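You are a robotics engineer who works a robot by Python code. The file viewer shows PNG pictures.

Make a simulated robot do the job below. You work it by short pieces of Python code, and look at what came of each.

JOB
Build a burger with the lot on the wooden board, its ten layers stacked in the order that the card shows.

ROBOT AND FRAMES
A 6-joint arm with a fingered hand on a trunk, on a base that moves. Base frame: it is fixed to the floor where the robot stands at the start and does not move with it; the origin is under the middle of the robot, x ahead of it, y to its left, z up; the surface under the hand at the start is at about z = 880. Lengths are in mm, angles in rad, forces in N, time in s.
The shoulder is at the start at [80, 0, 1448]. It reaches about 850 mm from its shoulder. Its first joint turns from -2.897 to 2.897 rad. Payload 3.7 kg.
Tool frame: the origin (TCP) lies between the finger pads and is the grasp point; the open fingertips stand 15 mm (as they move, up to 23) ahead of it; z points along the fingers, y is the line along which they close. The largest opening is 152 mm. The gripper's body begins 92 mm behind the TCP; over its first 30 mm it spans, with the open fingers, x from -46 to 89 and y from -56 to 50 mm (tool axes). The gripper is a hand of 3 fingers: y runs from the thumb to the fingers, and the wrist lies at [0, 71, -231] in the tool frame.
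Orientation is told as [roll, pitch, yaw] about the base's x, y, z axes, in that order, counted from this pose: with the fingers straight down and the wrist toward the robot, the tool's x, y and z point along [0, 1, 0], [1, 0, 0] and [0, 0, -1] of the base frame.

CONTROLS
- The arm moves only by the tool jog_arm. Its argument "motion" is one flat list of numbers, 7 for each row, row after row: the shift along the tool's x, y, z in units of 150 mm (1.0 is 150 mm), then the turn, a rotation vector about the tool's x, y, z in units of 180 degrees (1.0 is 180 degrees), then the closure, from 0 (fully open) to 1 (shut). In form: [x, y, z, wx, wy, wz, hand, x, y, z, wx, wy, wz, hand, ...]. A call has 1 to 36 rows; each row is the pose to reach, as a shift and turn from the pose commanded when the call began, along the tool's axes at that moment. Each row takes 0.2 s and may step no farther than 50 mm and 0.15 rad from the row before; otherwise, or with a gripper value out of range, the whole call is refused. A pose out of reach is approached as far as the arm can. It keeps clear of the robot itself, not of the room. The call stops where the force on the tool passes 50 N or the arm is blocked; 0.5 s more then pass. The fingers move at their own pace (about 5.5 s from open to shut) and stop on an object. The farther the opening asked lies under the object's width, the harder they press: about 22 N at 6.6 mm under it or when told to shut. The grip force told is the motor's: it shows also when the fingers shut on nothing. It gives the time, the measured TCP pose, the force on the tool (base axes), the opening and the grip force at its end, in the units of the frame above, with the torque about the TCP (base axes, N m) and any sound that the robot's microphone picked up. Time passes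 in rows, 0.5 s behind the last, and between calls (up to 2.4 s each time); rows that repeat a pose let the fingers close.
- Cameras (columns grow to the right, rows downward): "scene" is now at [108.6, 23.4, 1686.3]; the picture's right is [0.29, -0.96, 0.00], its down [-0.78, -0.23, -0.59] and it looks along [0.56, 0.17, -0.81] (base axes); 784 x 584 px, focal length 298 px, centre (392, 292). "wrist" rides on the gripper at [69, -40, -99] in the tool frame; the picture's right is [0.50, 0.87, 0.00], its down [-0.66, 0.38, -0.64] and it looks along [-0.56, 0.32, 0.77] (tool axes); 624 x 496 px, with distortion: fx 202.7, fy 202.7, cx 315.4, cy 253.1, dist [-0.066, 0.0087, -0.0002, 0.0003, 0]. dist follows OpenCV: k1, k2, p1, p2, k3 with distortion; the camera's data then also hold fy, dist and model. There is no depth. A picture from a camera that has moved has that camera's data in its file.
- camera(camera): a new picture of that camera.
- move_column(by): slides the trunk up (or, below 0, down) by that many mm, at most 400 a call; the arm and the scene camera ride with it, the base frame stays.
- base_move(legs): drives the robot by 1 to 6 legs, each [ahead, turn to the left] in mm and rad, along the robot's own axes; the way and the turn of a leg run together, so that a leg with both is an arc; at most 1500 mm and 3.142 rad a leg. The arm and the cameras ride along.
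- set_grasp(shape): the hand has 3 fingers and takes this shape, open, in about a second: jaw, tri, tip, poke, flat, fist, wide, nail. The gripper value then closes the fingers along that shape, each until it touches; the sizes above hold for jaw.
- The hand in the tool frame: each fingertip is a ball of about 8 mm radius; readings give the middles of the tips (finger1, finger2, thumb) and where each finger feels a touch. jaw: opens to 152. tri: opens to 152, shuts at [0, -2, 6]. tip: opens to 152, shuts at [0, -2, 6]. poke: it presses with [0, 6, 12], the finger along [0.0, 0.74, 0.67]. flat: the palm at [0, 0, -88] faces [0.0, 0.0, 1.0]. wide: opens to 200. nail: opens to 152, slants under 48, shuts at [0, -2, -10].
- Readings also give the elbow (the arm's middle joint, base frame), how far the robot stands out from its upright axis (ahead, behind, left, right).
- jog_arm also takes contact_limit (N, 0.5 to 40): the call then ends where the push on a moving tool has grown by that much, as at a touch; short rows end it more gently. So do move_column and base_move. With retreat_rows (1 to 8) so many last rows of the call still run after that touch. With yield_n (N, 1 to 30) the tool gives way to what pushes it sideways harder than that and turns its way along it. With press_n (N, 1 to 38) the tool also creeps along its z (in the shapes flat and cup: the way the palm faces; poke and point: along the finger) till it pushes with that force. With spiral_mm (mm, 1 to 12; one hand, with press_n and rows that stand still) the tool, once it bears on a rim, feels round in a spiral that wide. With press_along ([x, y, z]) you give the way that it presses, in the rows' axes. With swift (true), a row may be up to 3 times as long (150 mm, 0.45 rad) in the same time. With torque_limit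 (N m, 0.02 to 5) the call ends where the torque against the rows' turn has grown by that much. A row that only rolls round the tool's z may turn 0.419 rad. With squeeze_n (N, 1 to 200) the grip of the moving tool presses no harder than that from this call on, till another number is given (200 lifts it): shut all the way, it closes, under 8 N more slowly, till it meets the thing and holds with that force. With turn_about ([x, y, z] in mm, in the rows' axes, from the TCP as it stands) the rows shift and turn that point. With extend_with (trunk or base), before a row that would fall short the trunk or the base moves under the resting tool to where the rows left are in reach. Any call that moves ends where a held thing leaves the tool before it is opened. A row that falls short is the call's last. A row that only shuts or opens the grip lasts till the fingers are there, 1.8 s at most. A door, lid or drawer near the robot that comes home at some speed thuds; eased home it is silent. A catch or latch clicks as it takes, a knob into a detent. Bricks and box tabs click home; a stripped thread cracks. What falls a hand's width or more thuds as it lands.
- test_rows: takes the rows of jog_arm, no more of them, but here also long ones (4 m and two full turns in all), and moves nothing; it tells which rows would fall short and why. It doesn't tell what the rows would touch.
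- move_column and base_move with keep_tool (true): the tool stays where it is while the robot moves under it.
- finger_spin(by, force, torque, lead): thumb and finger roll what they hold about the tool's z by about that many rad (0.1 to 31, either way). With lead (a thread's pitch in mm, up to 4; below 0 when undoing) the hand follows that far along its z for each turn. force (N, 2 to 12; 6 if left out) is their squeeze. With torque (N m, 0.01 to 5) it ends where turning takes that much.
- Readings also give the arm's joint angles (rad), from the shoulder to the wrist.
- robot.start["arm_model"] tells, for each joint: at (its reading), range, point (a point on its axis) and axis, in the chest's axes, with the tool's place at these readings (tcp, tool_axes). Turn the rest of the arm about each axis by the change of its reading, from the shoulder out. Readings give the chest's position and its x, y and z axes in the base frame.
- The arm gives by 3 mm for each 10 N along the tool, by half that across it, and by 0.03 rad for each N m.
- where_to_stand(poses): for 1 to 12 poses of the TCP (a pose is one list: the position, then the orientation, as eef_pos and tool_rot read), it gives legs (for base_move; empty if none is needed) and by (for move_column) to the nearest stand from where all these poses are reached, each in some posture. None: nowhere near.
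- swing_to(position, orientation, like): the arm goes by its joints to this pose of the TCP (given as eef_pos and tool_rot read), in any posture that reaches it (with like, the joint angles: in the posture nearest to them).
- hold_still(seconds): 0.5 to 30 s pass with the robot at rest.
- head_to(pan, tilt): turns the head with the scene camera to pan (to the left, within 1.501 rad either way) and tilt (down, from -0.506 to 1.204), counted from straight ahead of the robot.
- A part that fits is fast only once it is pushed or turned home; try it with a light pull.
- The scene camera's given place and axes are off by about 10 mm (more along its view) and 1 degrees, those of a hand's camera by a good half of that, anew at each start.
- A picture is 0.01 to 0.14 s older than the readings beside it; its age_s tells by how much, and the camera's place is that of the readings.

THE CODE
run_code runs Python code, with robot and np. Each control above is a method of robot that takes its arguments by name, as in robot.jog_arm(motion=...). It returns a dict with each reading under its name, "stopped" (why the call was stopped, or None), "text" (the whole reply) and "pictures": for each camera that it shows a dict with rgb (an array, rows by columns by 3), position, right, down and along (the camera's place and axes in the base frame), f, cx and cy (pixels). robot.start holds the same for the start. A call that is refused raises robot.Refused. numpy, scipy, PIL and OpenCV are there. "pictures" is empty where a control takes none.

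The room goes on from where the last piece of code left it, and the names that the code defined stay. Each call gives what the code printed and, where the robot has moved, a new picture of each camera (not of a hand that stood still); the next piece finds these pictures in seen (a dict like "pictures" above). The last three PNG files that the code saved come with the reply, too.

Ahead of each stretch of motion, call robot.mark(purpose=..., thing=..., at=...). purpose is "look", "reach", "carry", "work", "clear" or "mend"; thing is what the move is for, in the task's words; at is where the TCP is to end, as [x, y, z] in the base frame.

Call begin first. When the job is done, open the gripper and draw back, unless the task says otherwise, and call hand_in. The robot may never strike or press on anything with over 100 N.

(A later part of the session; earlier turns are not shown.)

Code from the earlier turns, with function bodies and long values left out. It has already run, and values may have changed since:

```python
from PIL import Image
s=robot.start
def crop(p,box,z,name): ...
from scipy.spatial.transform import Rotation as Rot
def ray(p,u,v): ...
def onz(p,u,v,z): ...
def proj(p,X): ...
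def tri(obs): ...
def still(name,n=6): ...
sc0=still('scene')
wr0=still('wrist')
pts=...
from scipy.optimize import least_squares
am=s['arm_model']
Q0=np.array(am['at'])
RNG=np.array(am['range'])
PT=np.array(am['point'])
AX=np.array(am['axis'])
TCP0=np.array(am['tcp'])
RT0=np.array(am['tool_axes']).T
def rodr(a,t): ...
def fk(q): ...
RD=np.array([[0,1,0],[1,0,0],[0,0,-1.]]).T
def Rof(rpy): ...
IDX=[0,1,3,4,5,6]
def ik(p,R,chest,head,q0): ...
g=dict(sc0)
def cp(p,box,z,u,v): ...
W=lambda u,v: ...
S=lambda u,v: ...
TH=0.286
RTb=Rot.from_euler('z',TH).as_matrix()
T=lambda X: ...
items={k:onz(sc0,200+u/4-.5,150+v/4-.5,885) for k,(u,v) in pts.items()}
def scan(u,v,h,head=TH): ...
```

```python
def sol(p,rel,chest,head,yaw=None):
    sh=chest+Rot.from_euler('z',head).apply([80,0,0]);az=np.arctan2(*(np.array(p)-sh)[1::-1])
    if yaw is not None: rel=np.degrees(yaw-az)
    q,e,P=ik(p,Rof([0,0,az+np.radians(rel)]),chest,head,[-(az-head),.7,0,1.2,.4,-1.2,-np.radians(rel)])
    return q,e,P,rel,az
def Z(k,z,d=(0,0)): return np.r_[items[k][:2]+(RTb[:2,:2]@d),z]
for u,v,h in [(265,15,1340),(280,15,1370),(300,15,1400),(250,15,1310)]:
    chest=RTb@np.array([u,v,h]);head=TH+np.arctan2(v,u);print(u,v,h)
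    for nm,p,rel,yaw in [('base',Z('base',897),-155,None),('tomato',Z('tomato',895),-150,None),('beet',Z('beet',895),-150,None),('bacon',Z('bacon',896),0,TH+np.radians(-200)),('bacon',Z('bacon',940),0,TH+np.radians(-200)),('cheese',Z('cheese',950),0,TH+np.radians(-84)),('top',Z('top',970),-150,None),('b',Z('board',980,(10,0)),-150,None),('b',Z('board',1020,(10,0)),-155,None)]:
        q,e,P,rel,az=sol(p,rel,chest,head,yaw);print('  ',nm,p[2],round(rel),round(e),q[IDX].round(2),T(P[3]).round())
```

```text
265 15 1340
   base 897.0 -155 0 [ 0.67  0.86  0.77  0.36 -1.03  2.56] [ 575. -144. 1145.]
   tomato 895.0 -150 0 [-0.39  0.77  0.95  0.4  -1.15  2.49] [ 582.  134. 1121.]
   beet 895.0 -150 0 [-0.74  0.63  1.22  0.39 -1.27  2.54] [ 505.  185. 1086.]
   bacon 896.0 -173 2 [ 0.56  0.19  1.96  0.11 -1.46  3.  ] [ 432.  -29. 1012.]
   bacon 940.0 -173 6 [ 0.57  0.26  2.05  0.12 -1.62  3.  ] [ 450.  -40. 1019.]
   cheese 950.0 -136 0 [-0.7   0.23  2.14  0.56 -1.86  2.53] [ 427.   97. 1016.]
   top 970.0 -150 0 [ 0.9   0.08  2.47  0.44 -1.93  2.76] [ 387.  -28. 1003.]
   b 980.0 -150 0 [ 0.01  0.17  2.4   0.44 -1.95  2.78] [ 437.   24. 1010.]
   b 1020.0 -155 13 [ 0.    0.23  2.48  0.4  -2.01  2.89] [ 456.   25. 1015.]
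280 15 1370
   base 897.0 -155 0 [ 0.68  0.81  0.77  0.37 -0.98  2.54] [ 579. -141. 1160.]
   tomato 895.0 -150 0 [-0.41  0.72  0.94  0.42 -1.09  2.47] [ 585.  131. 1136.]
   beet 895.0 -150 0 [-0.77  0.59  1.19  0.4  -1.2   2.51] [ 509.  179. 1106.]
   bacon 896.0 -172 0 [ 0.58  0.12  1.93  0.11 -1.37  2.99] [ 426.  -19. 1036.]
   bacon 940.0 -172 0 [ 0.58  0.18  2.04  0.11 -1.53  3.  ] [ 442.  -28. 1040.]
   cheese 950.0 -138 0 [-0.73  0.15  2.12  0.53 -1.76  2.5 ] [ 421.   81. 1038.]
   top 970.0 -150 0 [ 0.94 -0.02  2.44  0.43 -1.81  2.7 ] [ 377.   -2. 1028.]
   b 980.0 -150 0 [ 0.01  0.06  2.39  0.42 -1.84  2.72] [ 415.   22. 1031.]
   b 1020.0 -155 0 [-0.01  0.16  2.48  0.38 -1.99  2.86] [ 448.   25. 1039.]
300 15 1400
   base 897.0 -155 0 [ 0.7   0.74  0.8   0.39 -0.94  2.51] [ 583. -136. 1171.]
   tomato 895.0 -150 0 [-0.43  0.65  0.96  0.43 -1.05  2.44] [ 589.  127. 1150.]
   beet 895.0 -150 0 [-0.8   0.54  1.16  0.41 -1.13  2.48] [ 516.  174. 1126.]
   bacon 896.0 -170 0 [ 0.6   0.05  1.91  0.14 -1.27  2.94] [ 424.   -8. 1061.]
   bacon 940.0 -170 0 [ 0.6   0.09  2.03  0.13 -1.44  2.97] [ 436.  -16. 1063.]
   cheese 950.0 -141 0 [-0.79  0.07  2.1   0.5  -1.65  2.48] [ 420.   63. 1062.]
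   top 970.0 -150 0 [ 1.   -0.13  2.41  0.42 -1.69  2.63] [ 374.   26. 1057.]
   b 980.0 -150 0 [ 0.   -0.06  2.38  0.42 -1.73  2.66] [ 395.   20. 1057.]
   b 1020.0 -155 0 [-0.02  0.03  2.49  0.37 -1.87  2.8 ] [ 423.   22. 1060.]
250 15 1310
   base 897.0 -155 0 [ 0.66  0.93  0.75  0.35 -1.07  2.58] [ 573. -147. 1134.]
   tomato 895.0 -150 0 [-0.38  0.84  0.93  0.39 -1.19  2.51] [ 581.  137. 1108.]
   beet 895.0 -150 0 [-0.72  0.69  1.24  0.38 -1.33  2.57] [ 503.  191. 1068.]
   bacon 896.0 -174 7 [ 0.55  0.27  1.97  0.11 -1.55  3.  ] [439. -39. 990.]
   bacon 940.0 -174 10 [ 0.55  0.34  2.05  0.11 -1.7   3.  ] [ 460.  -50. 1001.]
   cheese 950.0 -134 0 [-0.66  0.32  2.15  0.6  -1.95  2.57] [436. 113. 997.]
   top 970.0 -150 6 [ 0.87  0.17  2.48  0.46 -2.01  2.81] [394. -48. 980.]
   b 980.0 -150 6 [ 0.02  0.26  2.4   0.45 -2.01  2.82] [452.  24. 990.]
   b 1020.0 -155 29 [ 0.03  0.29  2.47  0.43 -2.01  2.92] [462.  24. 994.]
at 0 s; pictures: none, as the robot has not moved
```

```python
last=s; LOG=[]
def show(r):
    print({k:v for k,v in r.items() if k not in('text','pictures','chest axes','head pan, tilt','stands out','trunk travel left (down, up)','shape')})
def note(r):
    global last
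    last=r;LOG.append(r);show(r);return r
def pose(r=None):
    r=r or last; return np.array(r['eef_pos'],float),Rof(r['tool_rot'])
CMD=list(pose())
def rows(P,start=None):
    p0,R0=start or CMD;m=[]
    for p,R,c in P: m+=list(R0.T@(p-p0)/150)+list(Rot.from_matrix(R0.T@R).as_rotvec()/np.pi)+[float(c)]
    return [float(x) for x in m]
def timed(fn,vmax=45,wmax=.14,acc=18):
    ss=np.linspace(0,1,400);L=[fn(x) for x in ss]
    d=np.r_[0,np.cumsum([max(np.linalg.norm(b[0]-a[0]),Rot.from_matrix(a[1].T@b[1]).magnitude()*vmax/wmax,1e-6) for a,b in zip(L,L[1:])])]
    n=1
    while True:
        v=np.array([min(vmax,acc*(i+.8),acc*(n-i-.4)) for i in range(n)])
        if v.sum()>=d[-1]:break
        n+=1
    return [fn(x) for x in np.interp(np.cumsum(v)/v.sum()*d[-1],d,ss)]
def run(P,**kw):
    global CMD
    r=note(robot.jog_arm(motion=rows(P),**kw))
    CMD=list(pose(r)) if (r['stopped'] or 'press_n' in kw) else [P[-1][0].copy(),P[-1][1].copy()]
    return r
cl=lambda w:1-w/152
u,v,h=285,15,1380
chest=RTb@np.array([u,v,h]);head=TH+np.arctan2(v,u)
qh,e,_,_,az=sol(Z('base',975,(-12,8)),-150,chest,head);print(qh,e,head,np.hypot(u,v))
c0=np.array(s['chest position']);q0=np.array(s['joint angles']);off=pose()[0]-fk(q0)[0]-c0
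def f(x):
    p,R,_=fk(q0+(qh-q0)*x);p=p+c0+off*(1-x)
    yaw=np.arctan2(R[1,1],R[0,1]);zt=fk(qh)[0][2]+c0[2]
    p[2]=923.7+(zt-923.7)*(1-(1-x)**1.6)
    return p,Rof([0,0,yaw]),cl(152-20*min(1,x*1.5))
P=timed(f);q=q0
for p,R,c in P:
    q,e,J=ik(p,R,c0,0,q);print(T(p).round(),round(np.arctan2(R[1,1],R[0,1]),2),q[IDX].round(2),round(e,1))
print(robot.test_rows(motion=rows(P))['text'])
```

```text
[ 0.7    0.751  0.     1.148  0.38  -1.309  2.563] 3.158173759361346e-13 0.3385830616109417 285.3944638566067
[538.  21. 927.] -0.04 [-0.32  0.86  0.49  0.26 -2.    0.4 ] 0.0
[547.  -0. 933.] -0.14 [-0.27  0.9   0.41  0.28 -1.95  0.43] 0.0
[557. -30. 941.] -0.28 [-0.2   1.    0.24  0.31 -1.86  0.47] 0.4
[565. -59. 949.] -0.41 [-0.13  1.01  0.24  0.36 -1.85  0.54] 1.8
[570. -88. 956.] -0.55 [-0.07  1.03  0.24  0.4  -1.83  0.61] 2.5
[ 572. -116.  963.] -0.69 [-0.01  1.04  0.24  0.44 -1.81  0.68] 2.7
[ 573. -143.  970.] -0.82 [ 0.05  1.05  0.24  0.48 -1.79  0.76] 2.3
[ 571. -169.  976.] -0.96 [ 0.11  1.06  0.24  0.52 -1.77  0.83] 1.2
[ 568. -194.  982.] -1.09 [ 0.16  1.11  0.15  0.55 -1.7   0.88] 0.0
[ 564. -217.  988.] -1.23 [ 0.21  1.17  0.03  0.58 -1.61  0.92] 0.5
[ 559. -239.  993.] -1.36 [ 0.26  1.18  0.03  0.61 -1.58  1.  ] 3.1
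[ 552. -260.  999.] -1.5 [ 0.3   1.18  0.03  0.64 -1.55  1.07] 6.1
[ 545. -280. 1003.] -1.64 [ 0.35  1.19  0.03  0.67 -1.51  1.15] 9.3
[ 537. -300. 1008.] -1.77 [ 0.39  1.2   0.03  0.69 -1.47  1.23] 12.9
[ 529. -318. 1013.] -1.91 [ 0.43  1.2   0.03  0.71 -1.43  1.31] 16.6
[ 520. -336. 1017.] -2.04 [ 0.46  1.21  0.03  0.72 -1.39  1.39] 20.3
[ 510. -353. 1021.] -2.18 [ 0.5   1.21  0.03  0.73 -1.34  1.48] 24.1
[ 501. -370. 1025.] -2.32 [ 0.53  1.22  0.03  0.73 -1.29  1.57] 27.8
[ 491. -386. 1028.] -2.45 [ 0.56  1.23  0.03  0.72 -1.24  1.66] 31.2
[ 480. -402. 1032.] -2.59 [ 0.59  1.23  0.03  0.71 -1.19  1.75] 34.2
[ 470. -418. 1035.] -2.72 [ 0.62  1.24  0.03  0.69 -1.13  1.86] 36.8
[ 459. -434. 1038.] -2.86 [ 0.64  1.25  0.03  0.65 -1.08  1.96] 38.7
[ 449. -450. 1040.] -2.99 [ 0.67  1.25  0.03  0.61 -1.02  2.08] 39.9
[ 438. -466. 1041.] -3.13 [ 0.69  1.26  0.03  0.56 -0.96  2.2 ] 40.2
[ 431. -477. 1042.] 3.07 [ 0.7   1.26  0.03  0.52 -0.92  2.28] 39.8
[ 428. -481. 1042.] 3.03 [ 0.71  1.26  0.03  0.51 -0.91  2.31] 39.6
would fall short: row 5, 6, 7, 25 (row 5: the arm is stretched; short by 20.0 mm and 0.087 rad; another posture of the arm reaches the last pose; with extend_with the robot looks for a place from which the rows are in reach)
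fingertips at the last pose, as now bent (base frame): [[495.0, -409.0, 1035.0], [511.0, -264.0, 1035.0], [628.0, -350.0, 1035.0]]
at 0 s; pictures: scene, wrist
```

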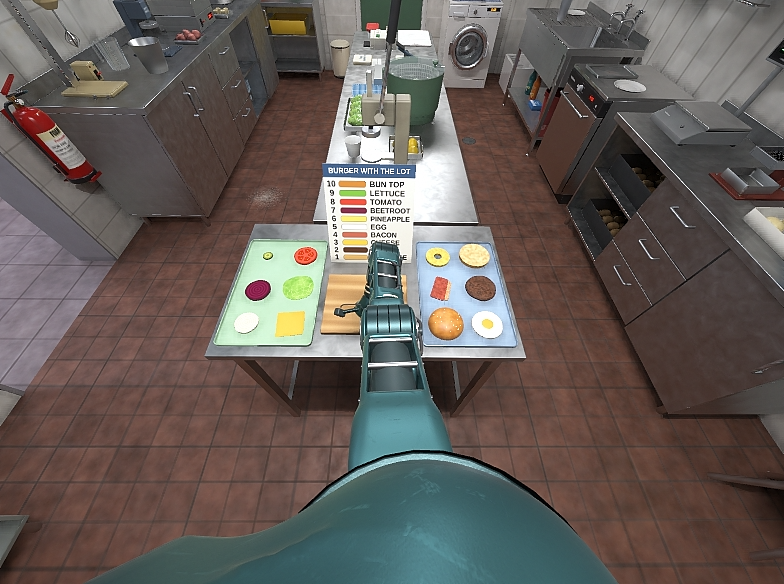

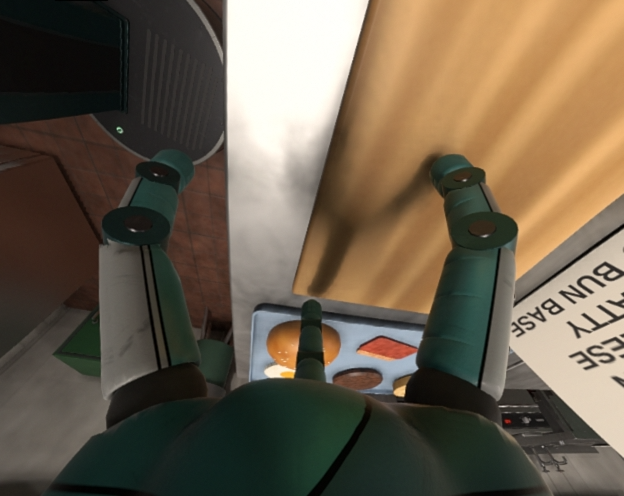

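```python
a,b,J=fk(q0);WT=b.T@(J[5]-a);print(WT)
Rh=fk(qh)[1];yh=np.arctan2(Rh[1,1],Rh[0,1])-2*np.pi
def f(x):
    q=q0+(qh-q0)*x; q[3]=q0[3]+(qh[3]-q0[3])*x**1.2; q[1]+=0.07*np.sin(np.pi*x)
    w=fk(q)[2][5]+c0+off*(1-x);R=Rof([0,0,yh*x])
    return w-R@WT,R,cl(152-20*min(1,x*1.5))
P=timed(f);q=q0
for p,R,c in P:
    q,e,J=ik(p,R,c0,0,q);print(T(p).round(),round(np.arctan2(R[1,1],R[0,1]),2),q[IDX].round(2),round(e,1))
print(robot.test_rows(motion=rows(P))['text'])
```

```text
[   0.023   70.723 -230.593]
[535.  26. 926.] -0.04 [-0.33  0.84  0.52  0.26 -2.01  0.41] 0.3
[540.  16. 930.] -0.14 [-0.3   0.84  0.54  0.31 -2.01  0.48] 0.0
[548.   1. 938.] -0.28 [-0.26  0.85  0.55  0.37 -2.    0.59] 0.0
[555. -15. 946.] -0.41 [-0.21  0.85  0.57  0.43 -1.99  0.69] 0.0
[562. -31. 954.] -0.55 [-0.17  0.86  0.6   0.48 -1.97  0.79] 0.0
[569. -49. 962.] -0.68 [-0.13  0.86  0.62  0.53 -1.95  0.89] 0.0
[575. -68. 969.] -0.82 [-0.08  0.86  0.64  0.57 -1.93  0.99] 0.0
[581. -88. 977.] -0.96 [-0.04  0.87  0.67  0.61 -1.9   1.09] 0.0
[ 585. -108.  984.] -1.09 [ 0.    0.87  0.69  0.64 -1.86  1.18] 0.0
[ 588. -130.  991.] -1.23 [ 0.05  0.87  0.72  0.66 -1.83  1.27] 0.0
[ 590. -153.  998.] -1.36 [ 0.09  0.87  0.74  0.68 -1.79  1.36] 0.0
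[ 590. -176. 1004.] -1.5 [ 0.14  0.87  0.77  0.69 -1.75  1.45] 0.0
[ 589. -201. 1009.] -1.64 [ 0.18  0.86  0.8   0.7  -1.71  1.54] 0.0
[ 586. -225. 1014.] -1.77 [ 0.22  0.86  0.82  0.7  -1.67  1.63] 0.0
[ 581. -250. 1019.] -1.91 [ 0.27  0.85  0.85  0.7  -1.63  1.71] 0.0
[ 575. -276. 1023.] -2.04 [ 0.31  0.85  0.88  0.69 -1.59  1.79] 0.0
[ 566. -301. 1026.] -2.18 [ 0.35  0.84  0.91  0.67 -1.55  1.88] 0.0
[ 555. -326. 1029.] -2.31 [ 0.4   0.83  0.94  0.65 -1.51  1.96] 0.0
[ 542. -351. 1032.] -2.45 [ 0.44  0.82  0.97  0.62 -1.47  2.05] 0.0
[ 528. -376. 1034.] -2.59 [ 0.49  0.81  1.    0.59 -1.43  2.13] 0.0
[ 511. -399. 1036.] -2.72 [ 0.53  0.8   1.03  0.56 -1.4   2.22] 0.0
[ 492. -422. 1038.] -2.86 [ 0.57  0.79  1.06  0.52 -1.37  2.31] 0.0
[ 472. -444. 1039.] -2.99 [ 0.62  0.77  1.09  0.47 -1.35  2.39] 0.0
[ 449. -464. 1041.] -3.13 [ 0.66  0.76  1.12  0.43 -1.32  2.48] 0.0
[ 434. -476. 1042.] 3.07 [ 0.69  0.75  1.14  0.39 -1.31  2.54] 0.0
[ 428. -481. 1042.] 3.03 [ 0.7   0.75  1.15  0.38 -1.31  2.56] 0.0
would fall short: row 25 (row 25: the arm is stretched; short by 17.0 mm and 5.184 rad; another posture of the arm reaches the last pose; with extend_with the robot looks for a place from which the rows are in reach)
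fingertips at the last pose, as now bent (base frame): [[495.0, -409.0, 1035.0], [511.0, -264.0, 1035.0], [628.0, -350.0, 1035.0]]
at 0 s; pictures: scene, wrist
```

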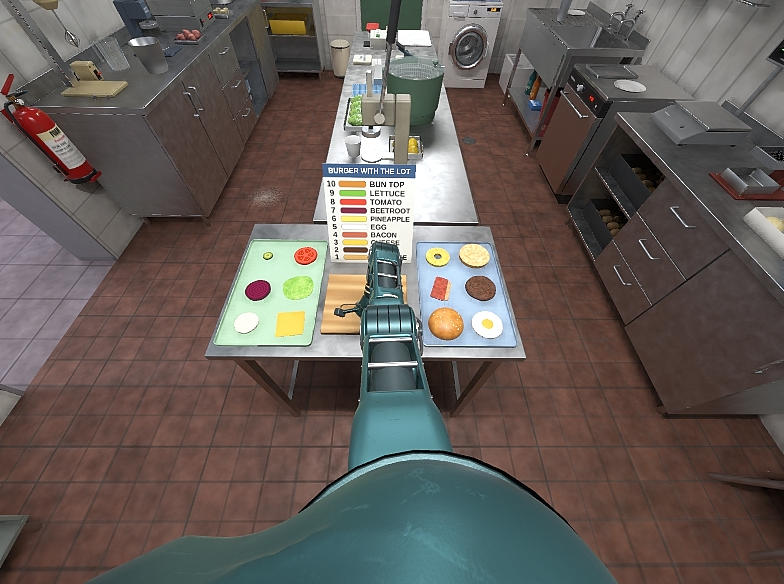

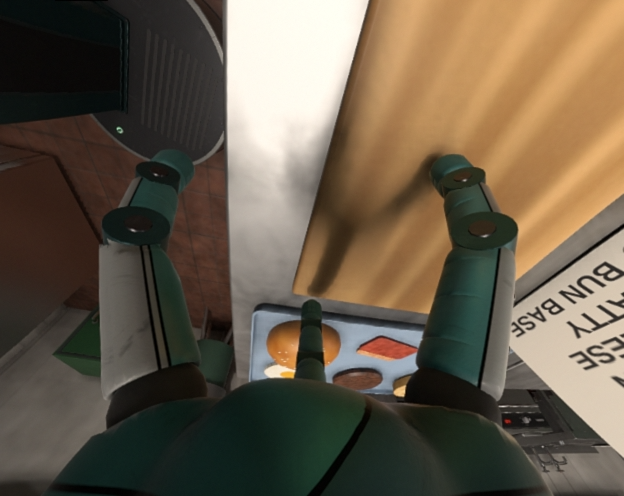

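```python
def rows(P,start=None):
    p0,R0=start or CMD;m=[];pv=np.zeros(3)
    for p,R,c in P:
        rv=Rot.from_matrix(R0.T@R).as_rotvec()
        if np.linalg.norm(rv-pv)>3: rv=rv*(1-2*np.pi/np.linalg.norm(rv))
        pv=rv;m+=list(R0.T@(p-p0)/150)+list(rv/np.pi)+[float(c)]
    return [float(x) for x in m]
yh=-3.12
P=timed(f)
t=robot.test_rows(motion=rows(P))['text'];print(t)
def mark(pu,th,at): robot.mark(purpose=pu,thing=th,at=[float(x) for x in at])
if 'would fall short: row' not in t:
    mark('reach','bun base',P[-1][0])
    r=run(P)
    sc1=still('scene');wr1=still('wrist')
    crop(sc1,(200,150,540,370),4,'a.png');crop(wr1,(0,0,624,496),2,'b.png')
```

```text
every row is in reach
fingertips at the last pose, as now bent (base frame): [[505.0, -406.0, 1035.0], [502.0, -260.0, 1035.0], [629.0, -330.0, 1035.0]]
{'stopped': None, 't': 5.5, 'eef_pos': [542.5, -330.8, 1040.6], 'tool_rot': [-0.008, 0.0, -3.125], 'ft_force': [-0.2, 0.0, 0.2], 'torque': [0.0, -0.01, 0.02], 'width': 131.5, 'grip_force': 0.1, 'fingertips': [[64.5, 37.4, 5.5], [-65.4, 36.6, 6.5], [0.0, -74.9, 5.9]], 'joint angles': [0.703, 0.742, 0.0, 1.157, 0.452, -1.363, 2.452], 'elbow': [276.0, -164.9, 1221.6], "joints allow a turn about the tool's z of": [0.524, -0.873], 'robot x, y, heading': [-1.1, -2.1, 0.0], 'chest position': [0.1, 0.3, 1447.1]}
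at 6 s; pictures: scene, wrist, a.png, b.png
```

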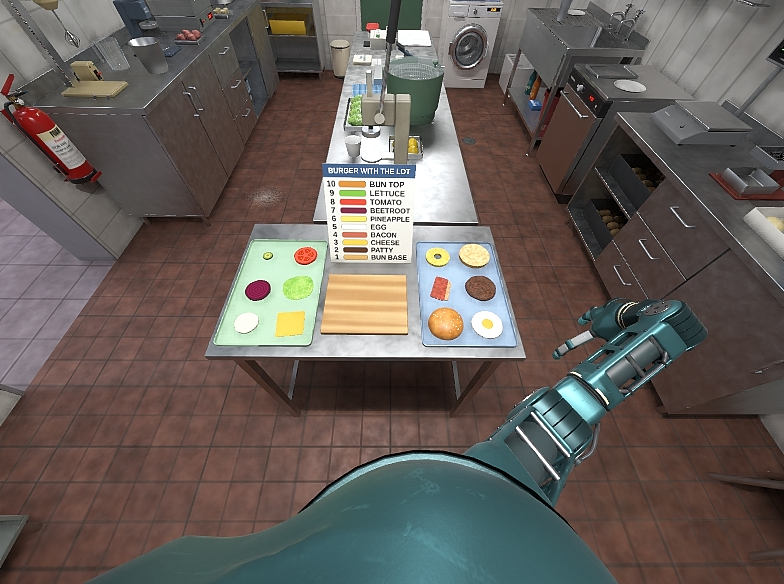

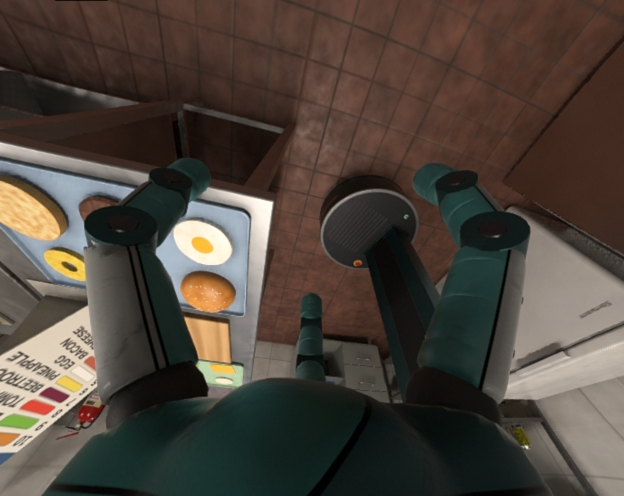

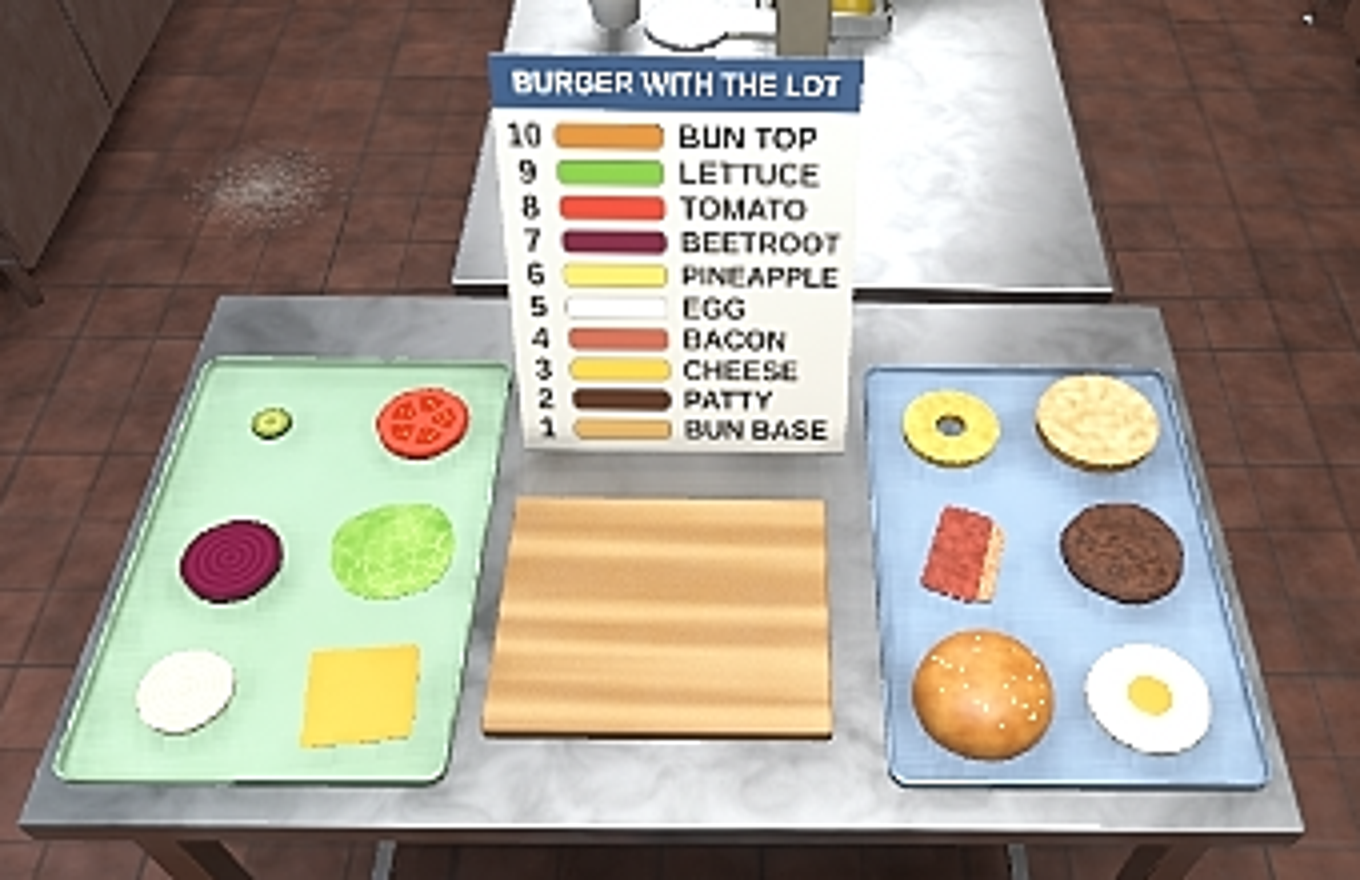

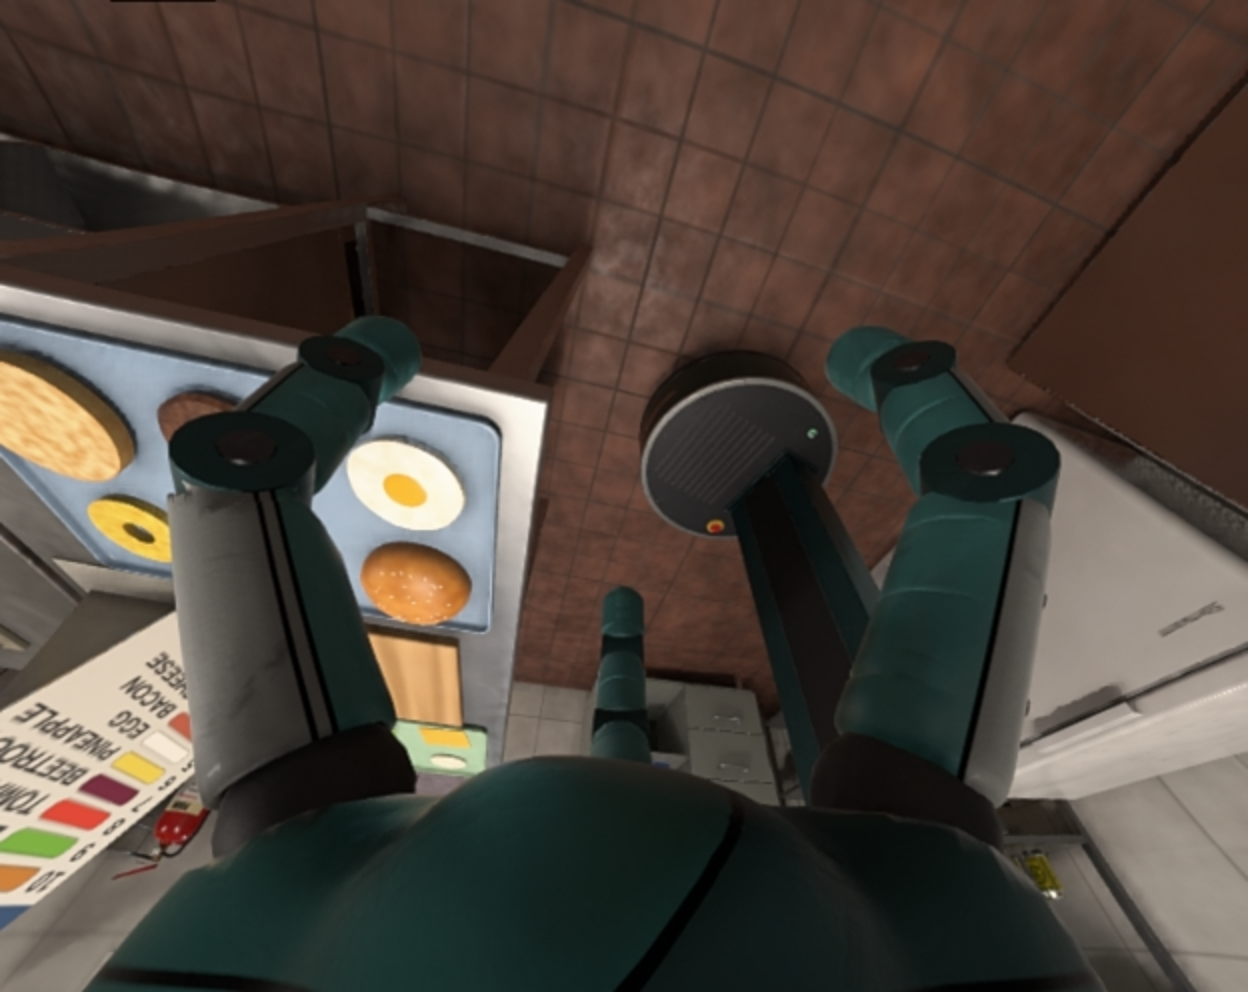

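```python
mark('reach','bun base',Z('base',975,(-12,8)))
r=note(robot.base_move(legs=[[0,0.339],[285,0]]))
if not r['stopped']:
    sc2=still('scene');wr2=still('wrist');r2=r
    print(T(np.array(r['eef_pos'])))
    r=note(robot.move_column(by=-67))
    CMD=list(pose())
    sc3=still('scene');wr3=still('wrist');r3=r
    crop(wr2,(0,0,624,496),2,'a.png');crop(wr3,(0,0,624,496),2,'b.png')
```

```text
{'stopped': None, 't': 9.0, 'eef_pos': [892.8, -37.6, 1039.8], 'tool_rot': [-0.005, -0.004, -2.786], 'ft_force': [0.2, -0.3, -0.3], 'torque': [0.03, -0.02, 0.03], 'width': 131.5, 'grip_force': 0.2, 'fingertips': [[64.5, 37.4, 5.5], [-65.4, 36.6, 6.5], [0.0, -74.9, 5.9]], 'joint angles': [0.703, 0.744, 0.0, 1.154, 0.452, -1.36, 2.449], 'elbow': [581.9, 31.0, 1218.9], 'robot x, y, heading': [267.7, 90.9, 0.335], 'chest position': [268.5, 94.9, 1448.5]}
[ 845.927 -287.947 1039.8  ]
{'stopped': None, 't': 10.4, 'eef_pos': [890.1, -37.5, 973.3], 'tool_rot': [-0.004, -0.002, -2.786], 'ft_force': [-0.5, 0.4, 0.2], 'torque': [0.01, -0.01, 0.02], 'width': 131.5, 'grip_force': 0.0, 'fingertips': [[64.5, 37.4, 5.5], [-65.4, 36.6, 6.5], [0.0, -74.9, 5.9]], 'joint angles': [0.703, 0.745, 0.0, 1.154, 0.452, -1.361, 2.449], 'elbow': [584.2, 29.8, 1154.0], 'robot x, y, heading': [267.7, 90.9, 0.335], 'chest position': [267.2, 94.3, 1380.3]}
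at 10 s; pictures: scene, wrist, a.png, b.png
```

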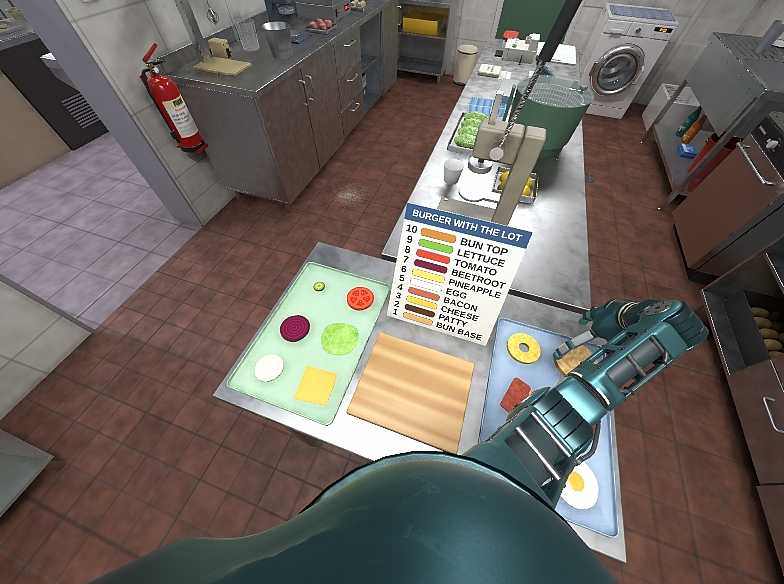

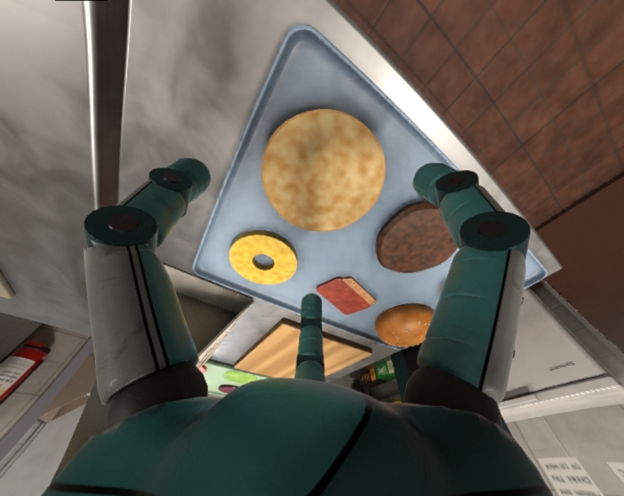

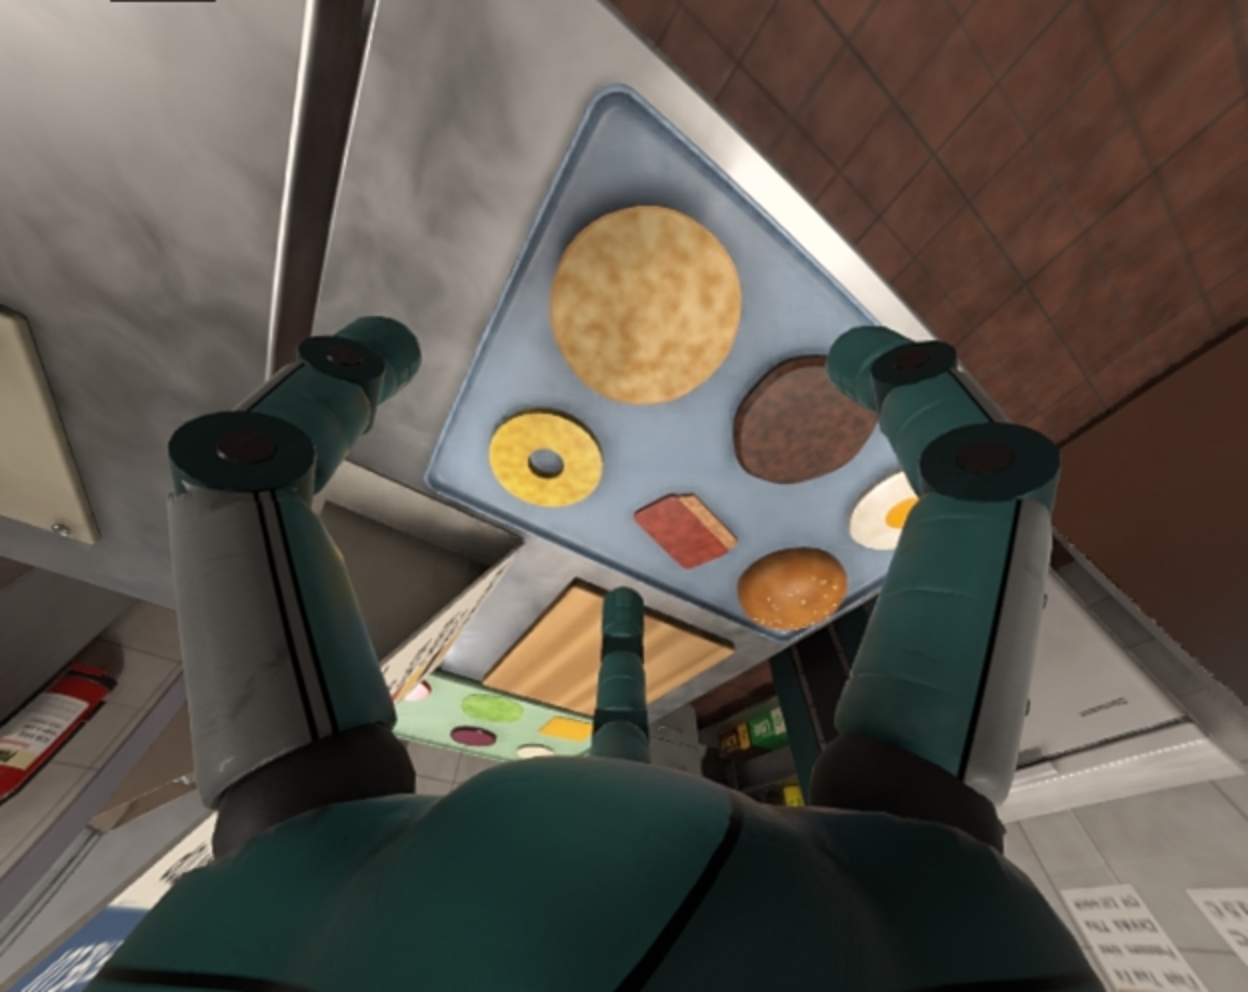

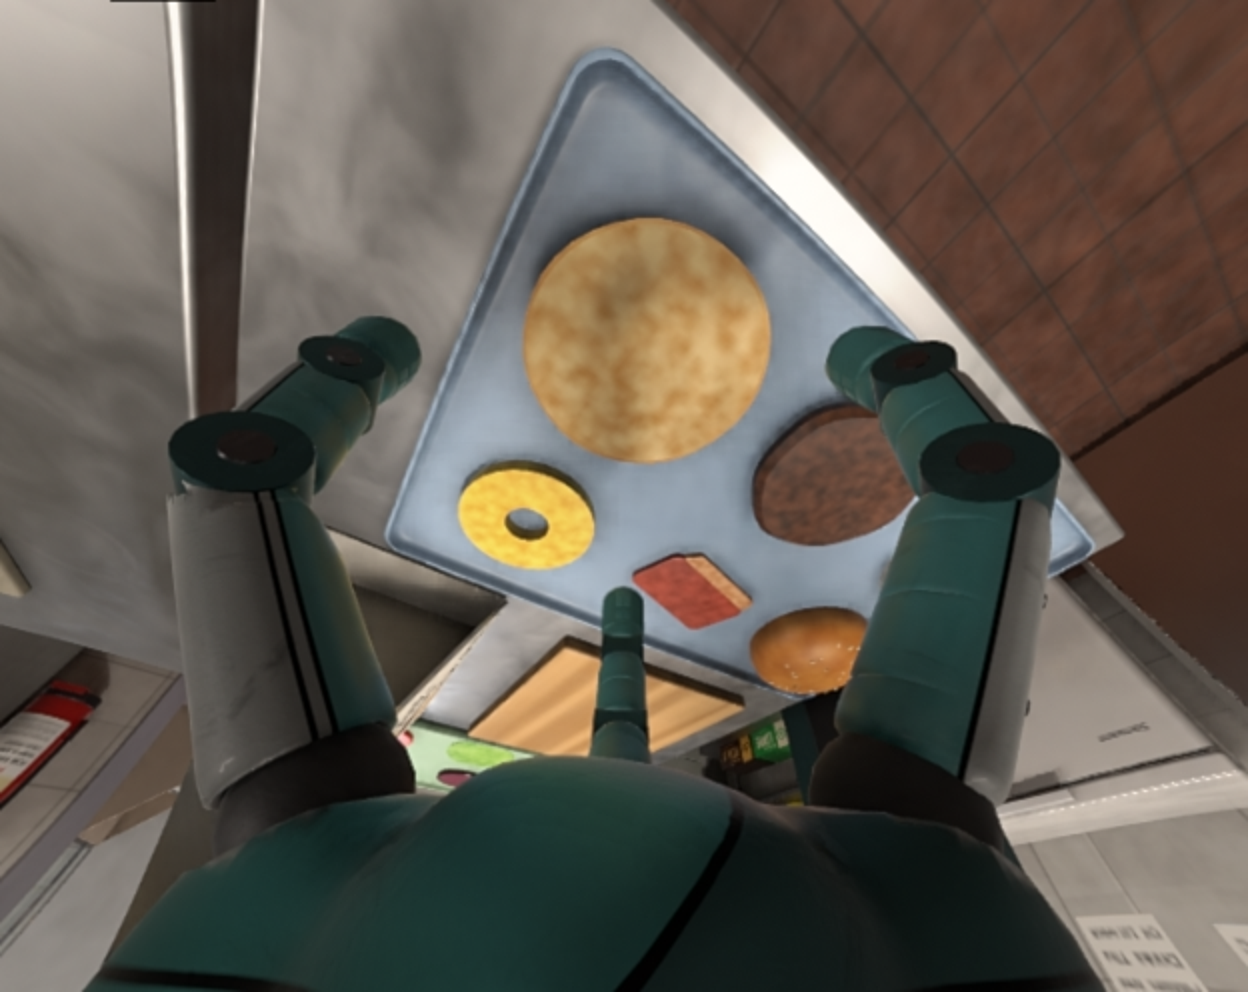

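```python
crop(sc3,(200,195,640,575),3,'a.png');crop(sc2,(200,195,640,575),3,'b.png')
im=Image.new('RGB',(1300,1200))
im.paste(Image.fromarray(wr2['rgb']).crop((190,190,450,310)).resize((1300,600),Image.BICUBIC),(0,0))
im.paste(Image.fromarray(wr3['rgb']).crop((190,215,450,335)).resize((1300,600),Image.BICUBIC),(0,600));im.save('c.png')
```

```text
at 10 s; pictures: a.png, b.png, c.png
```

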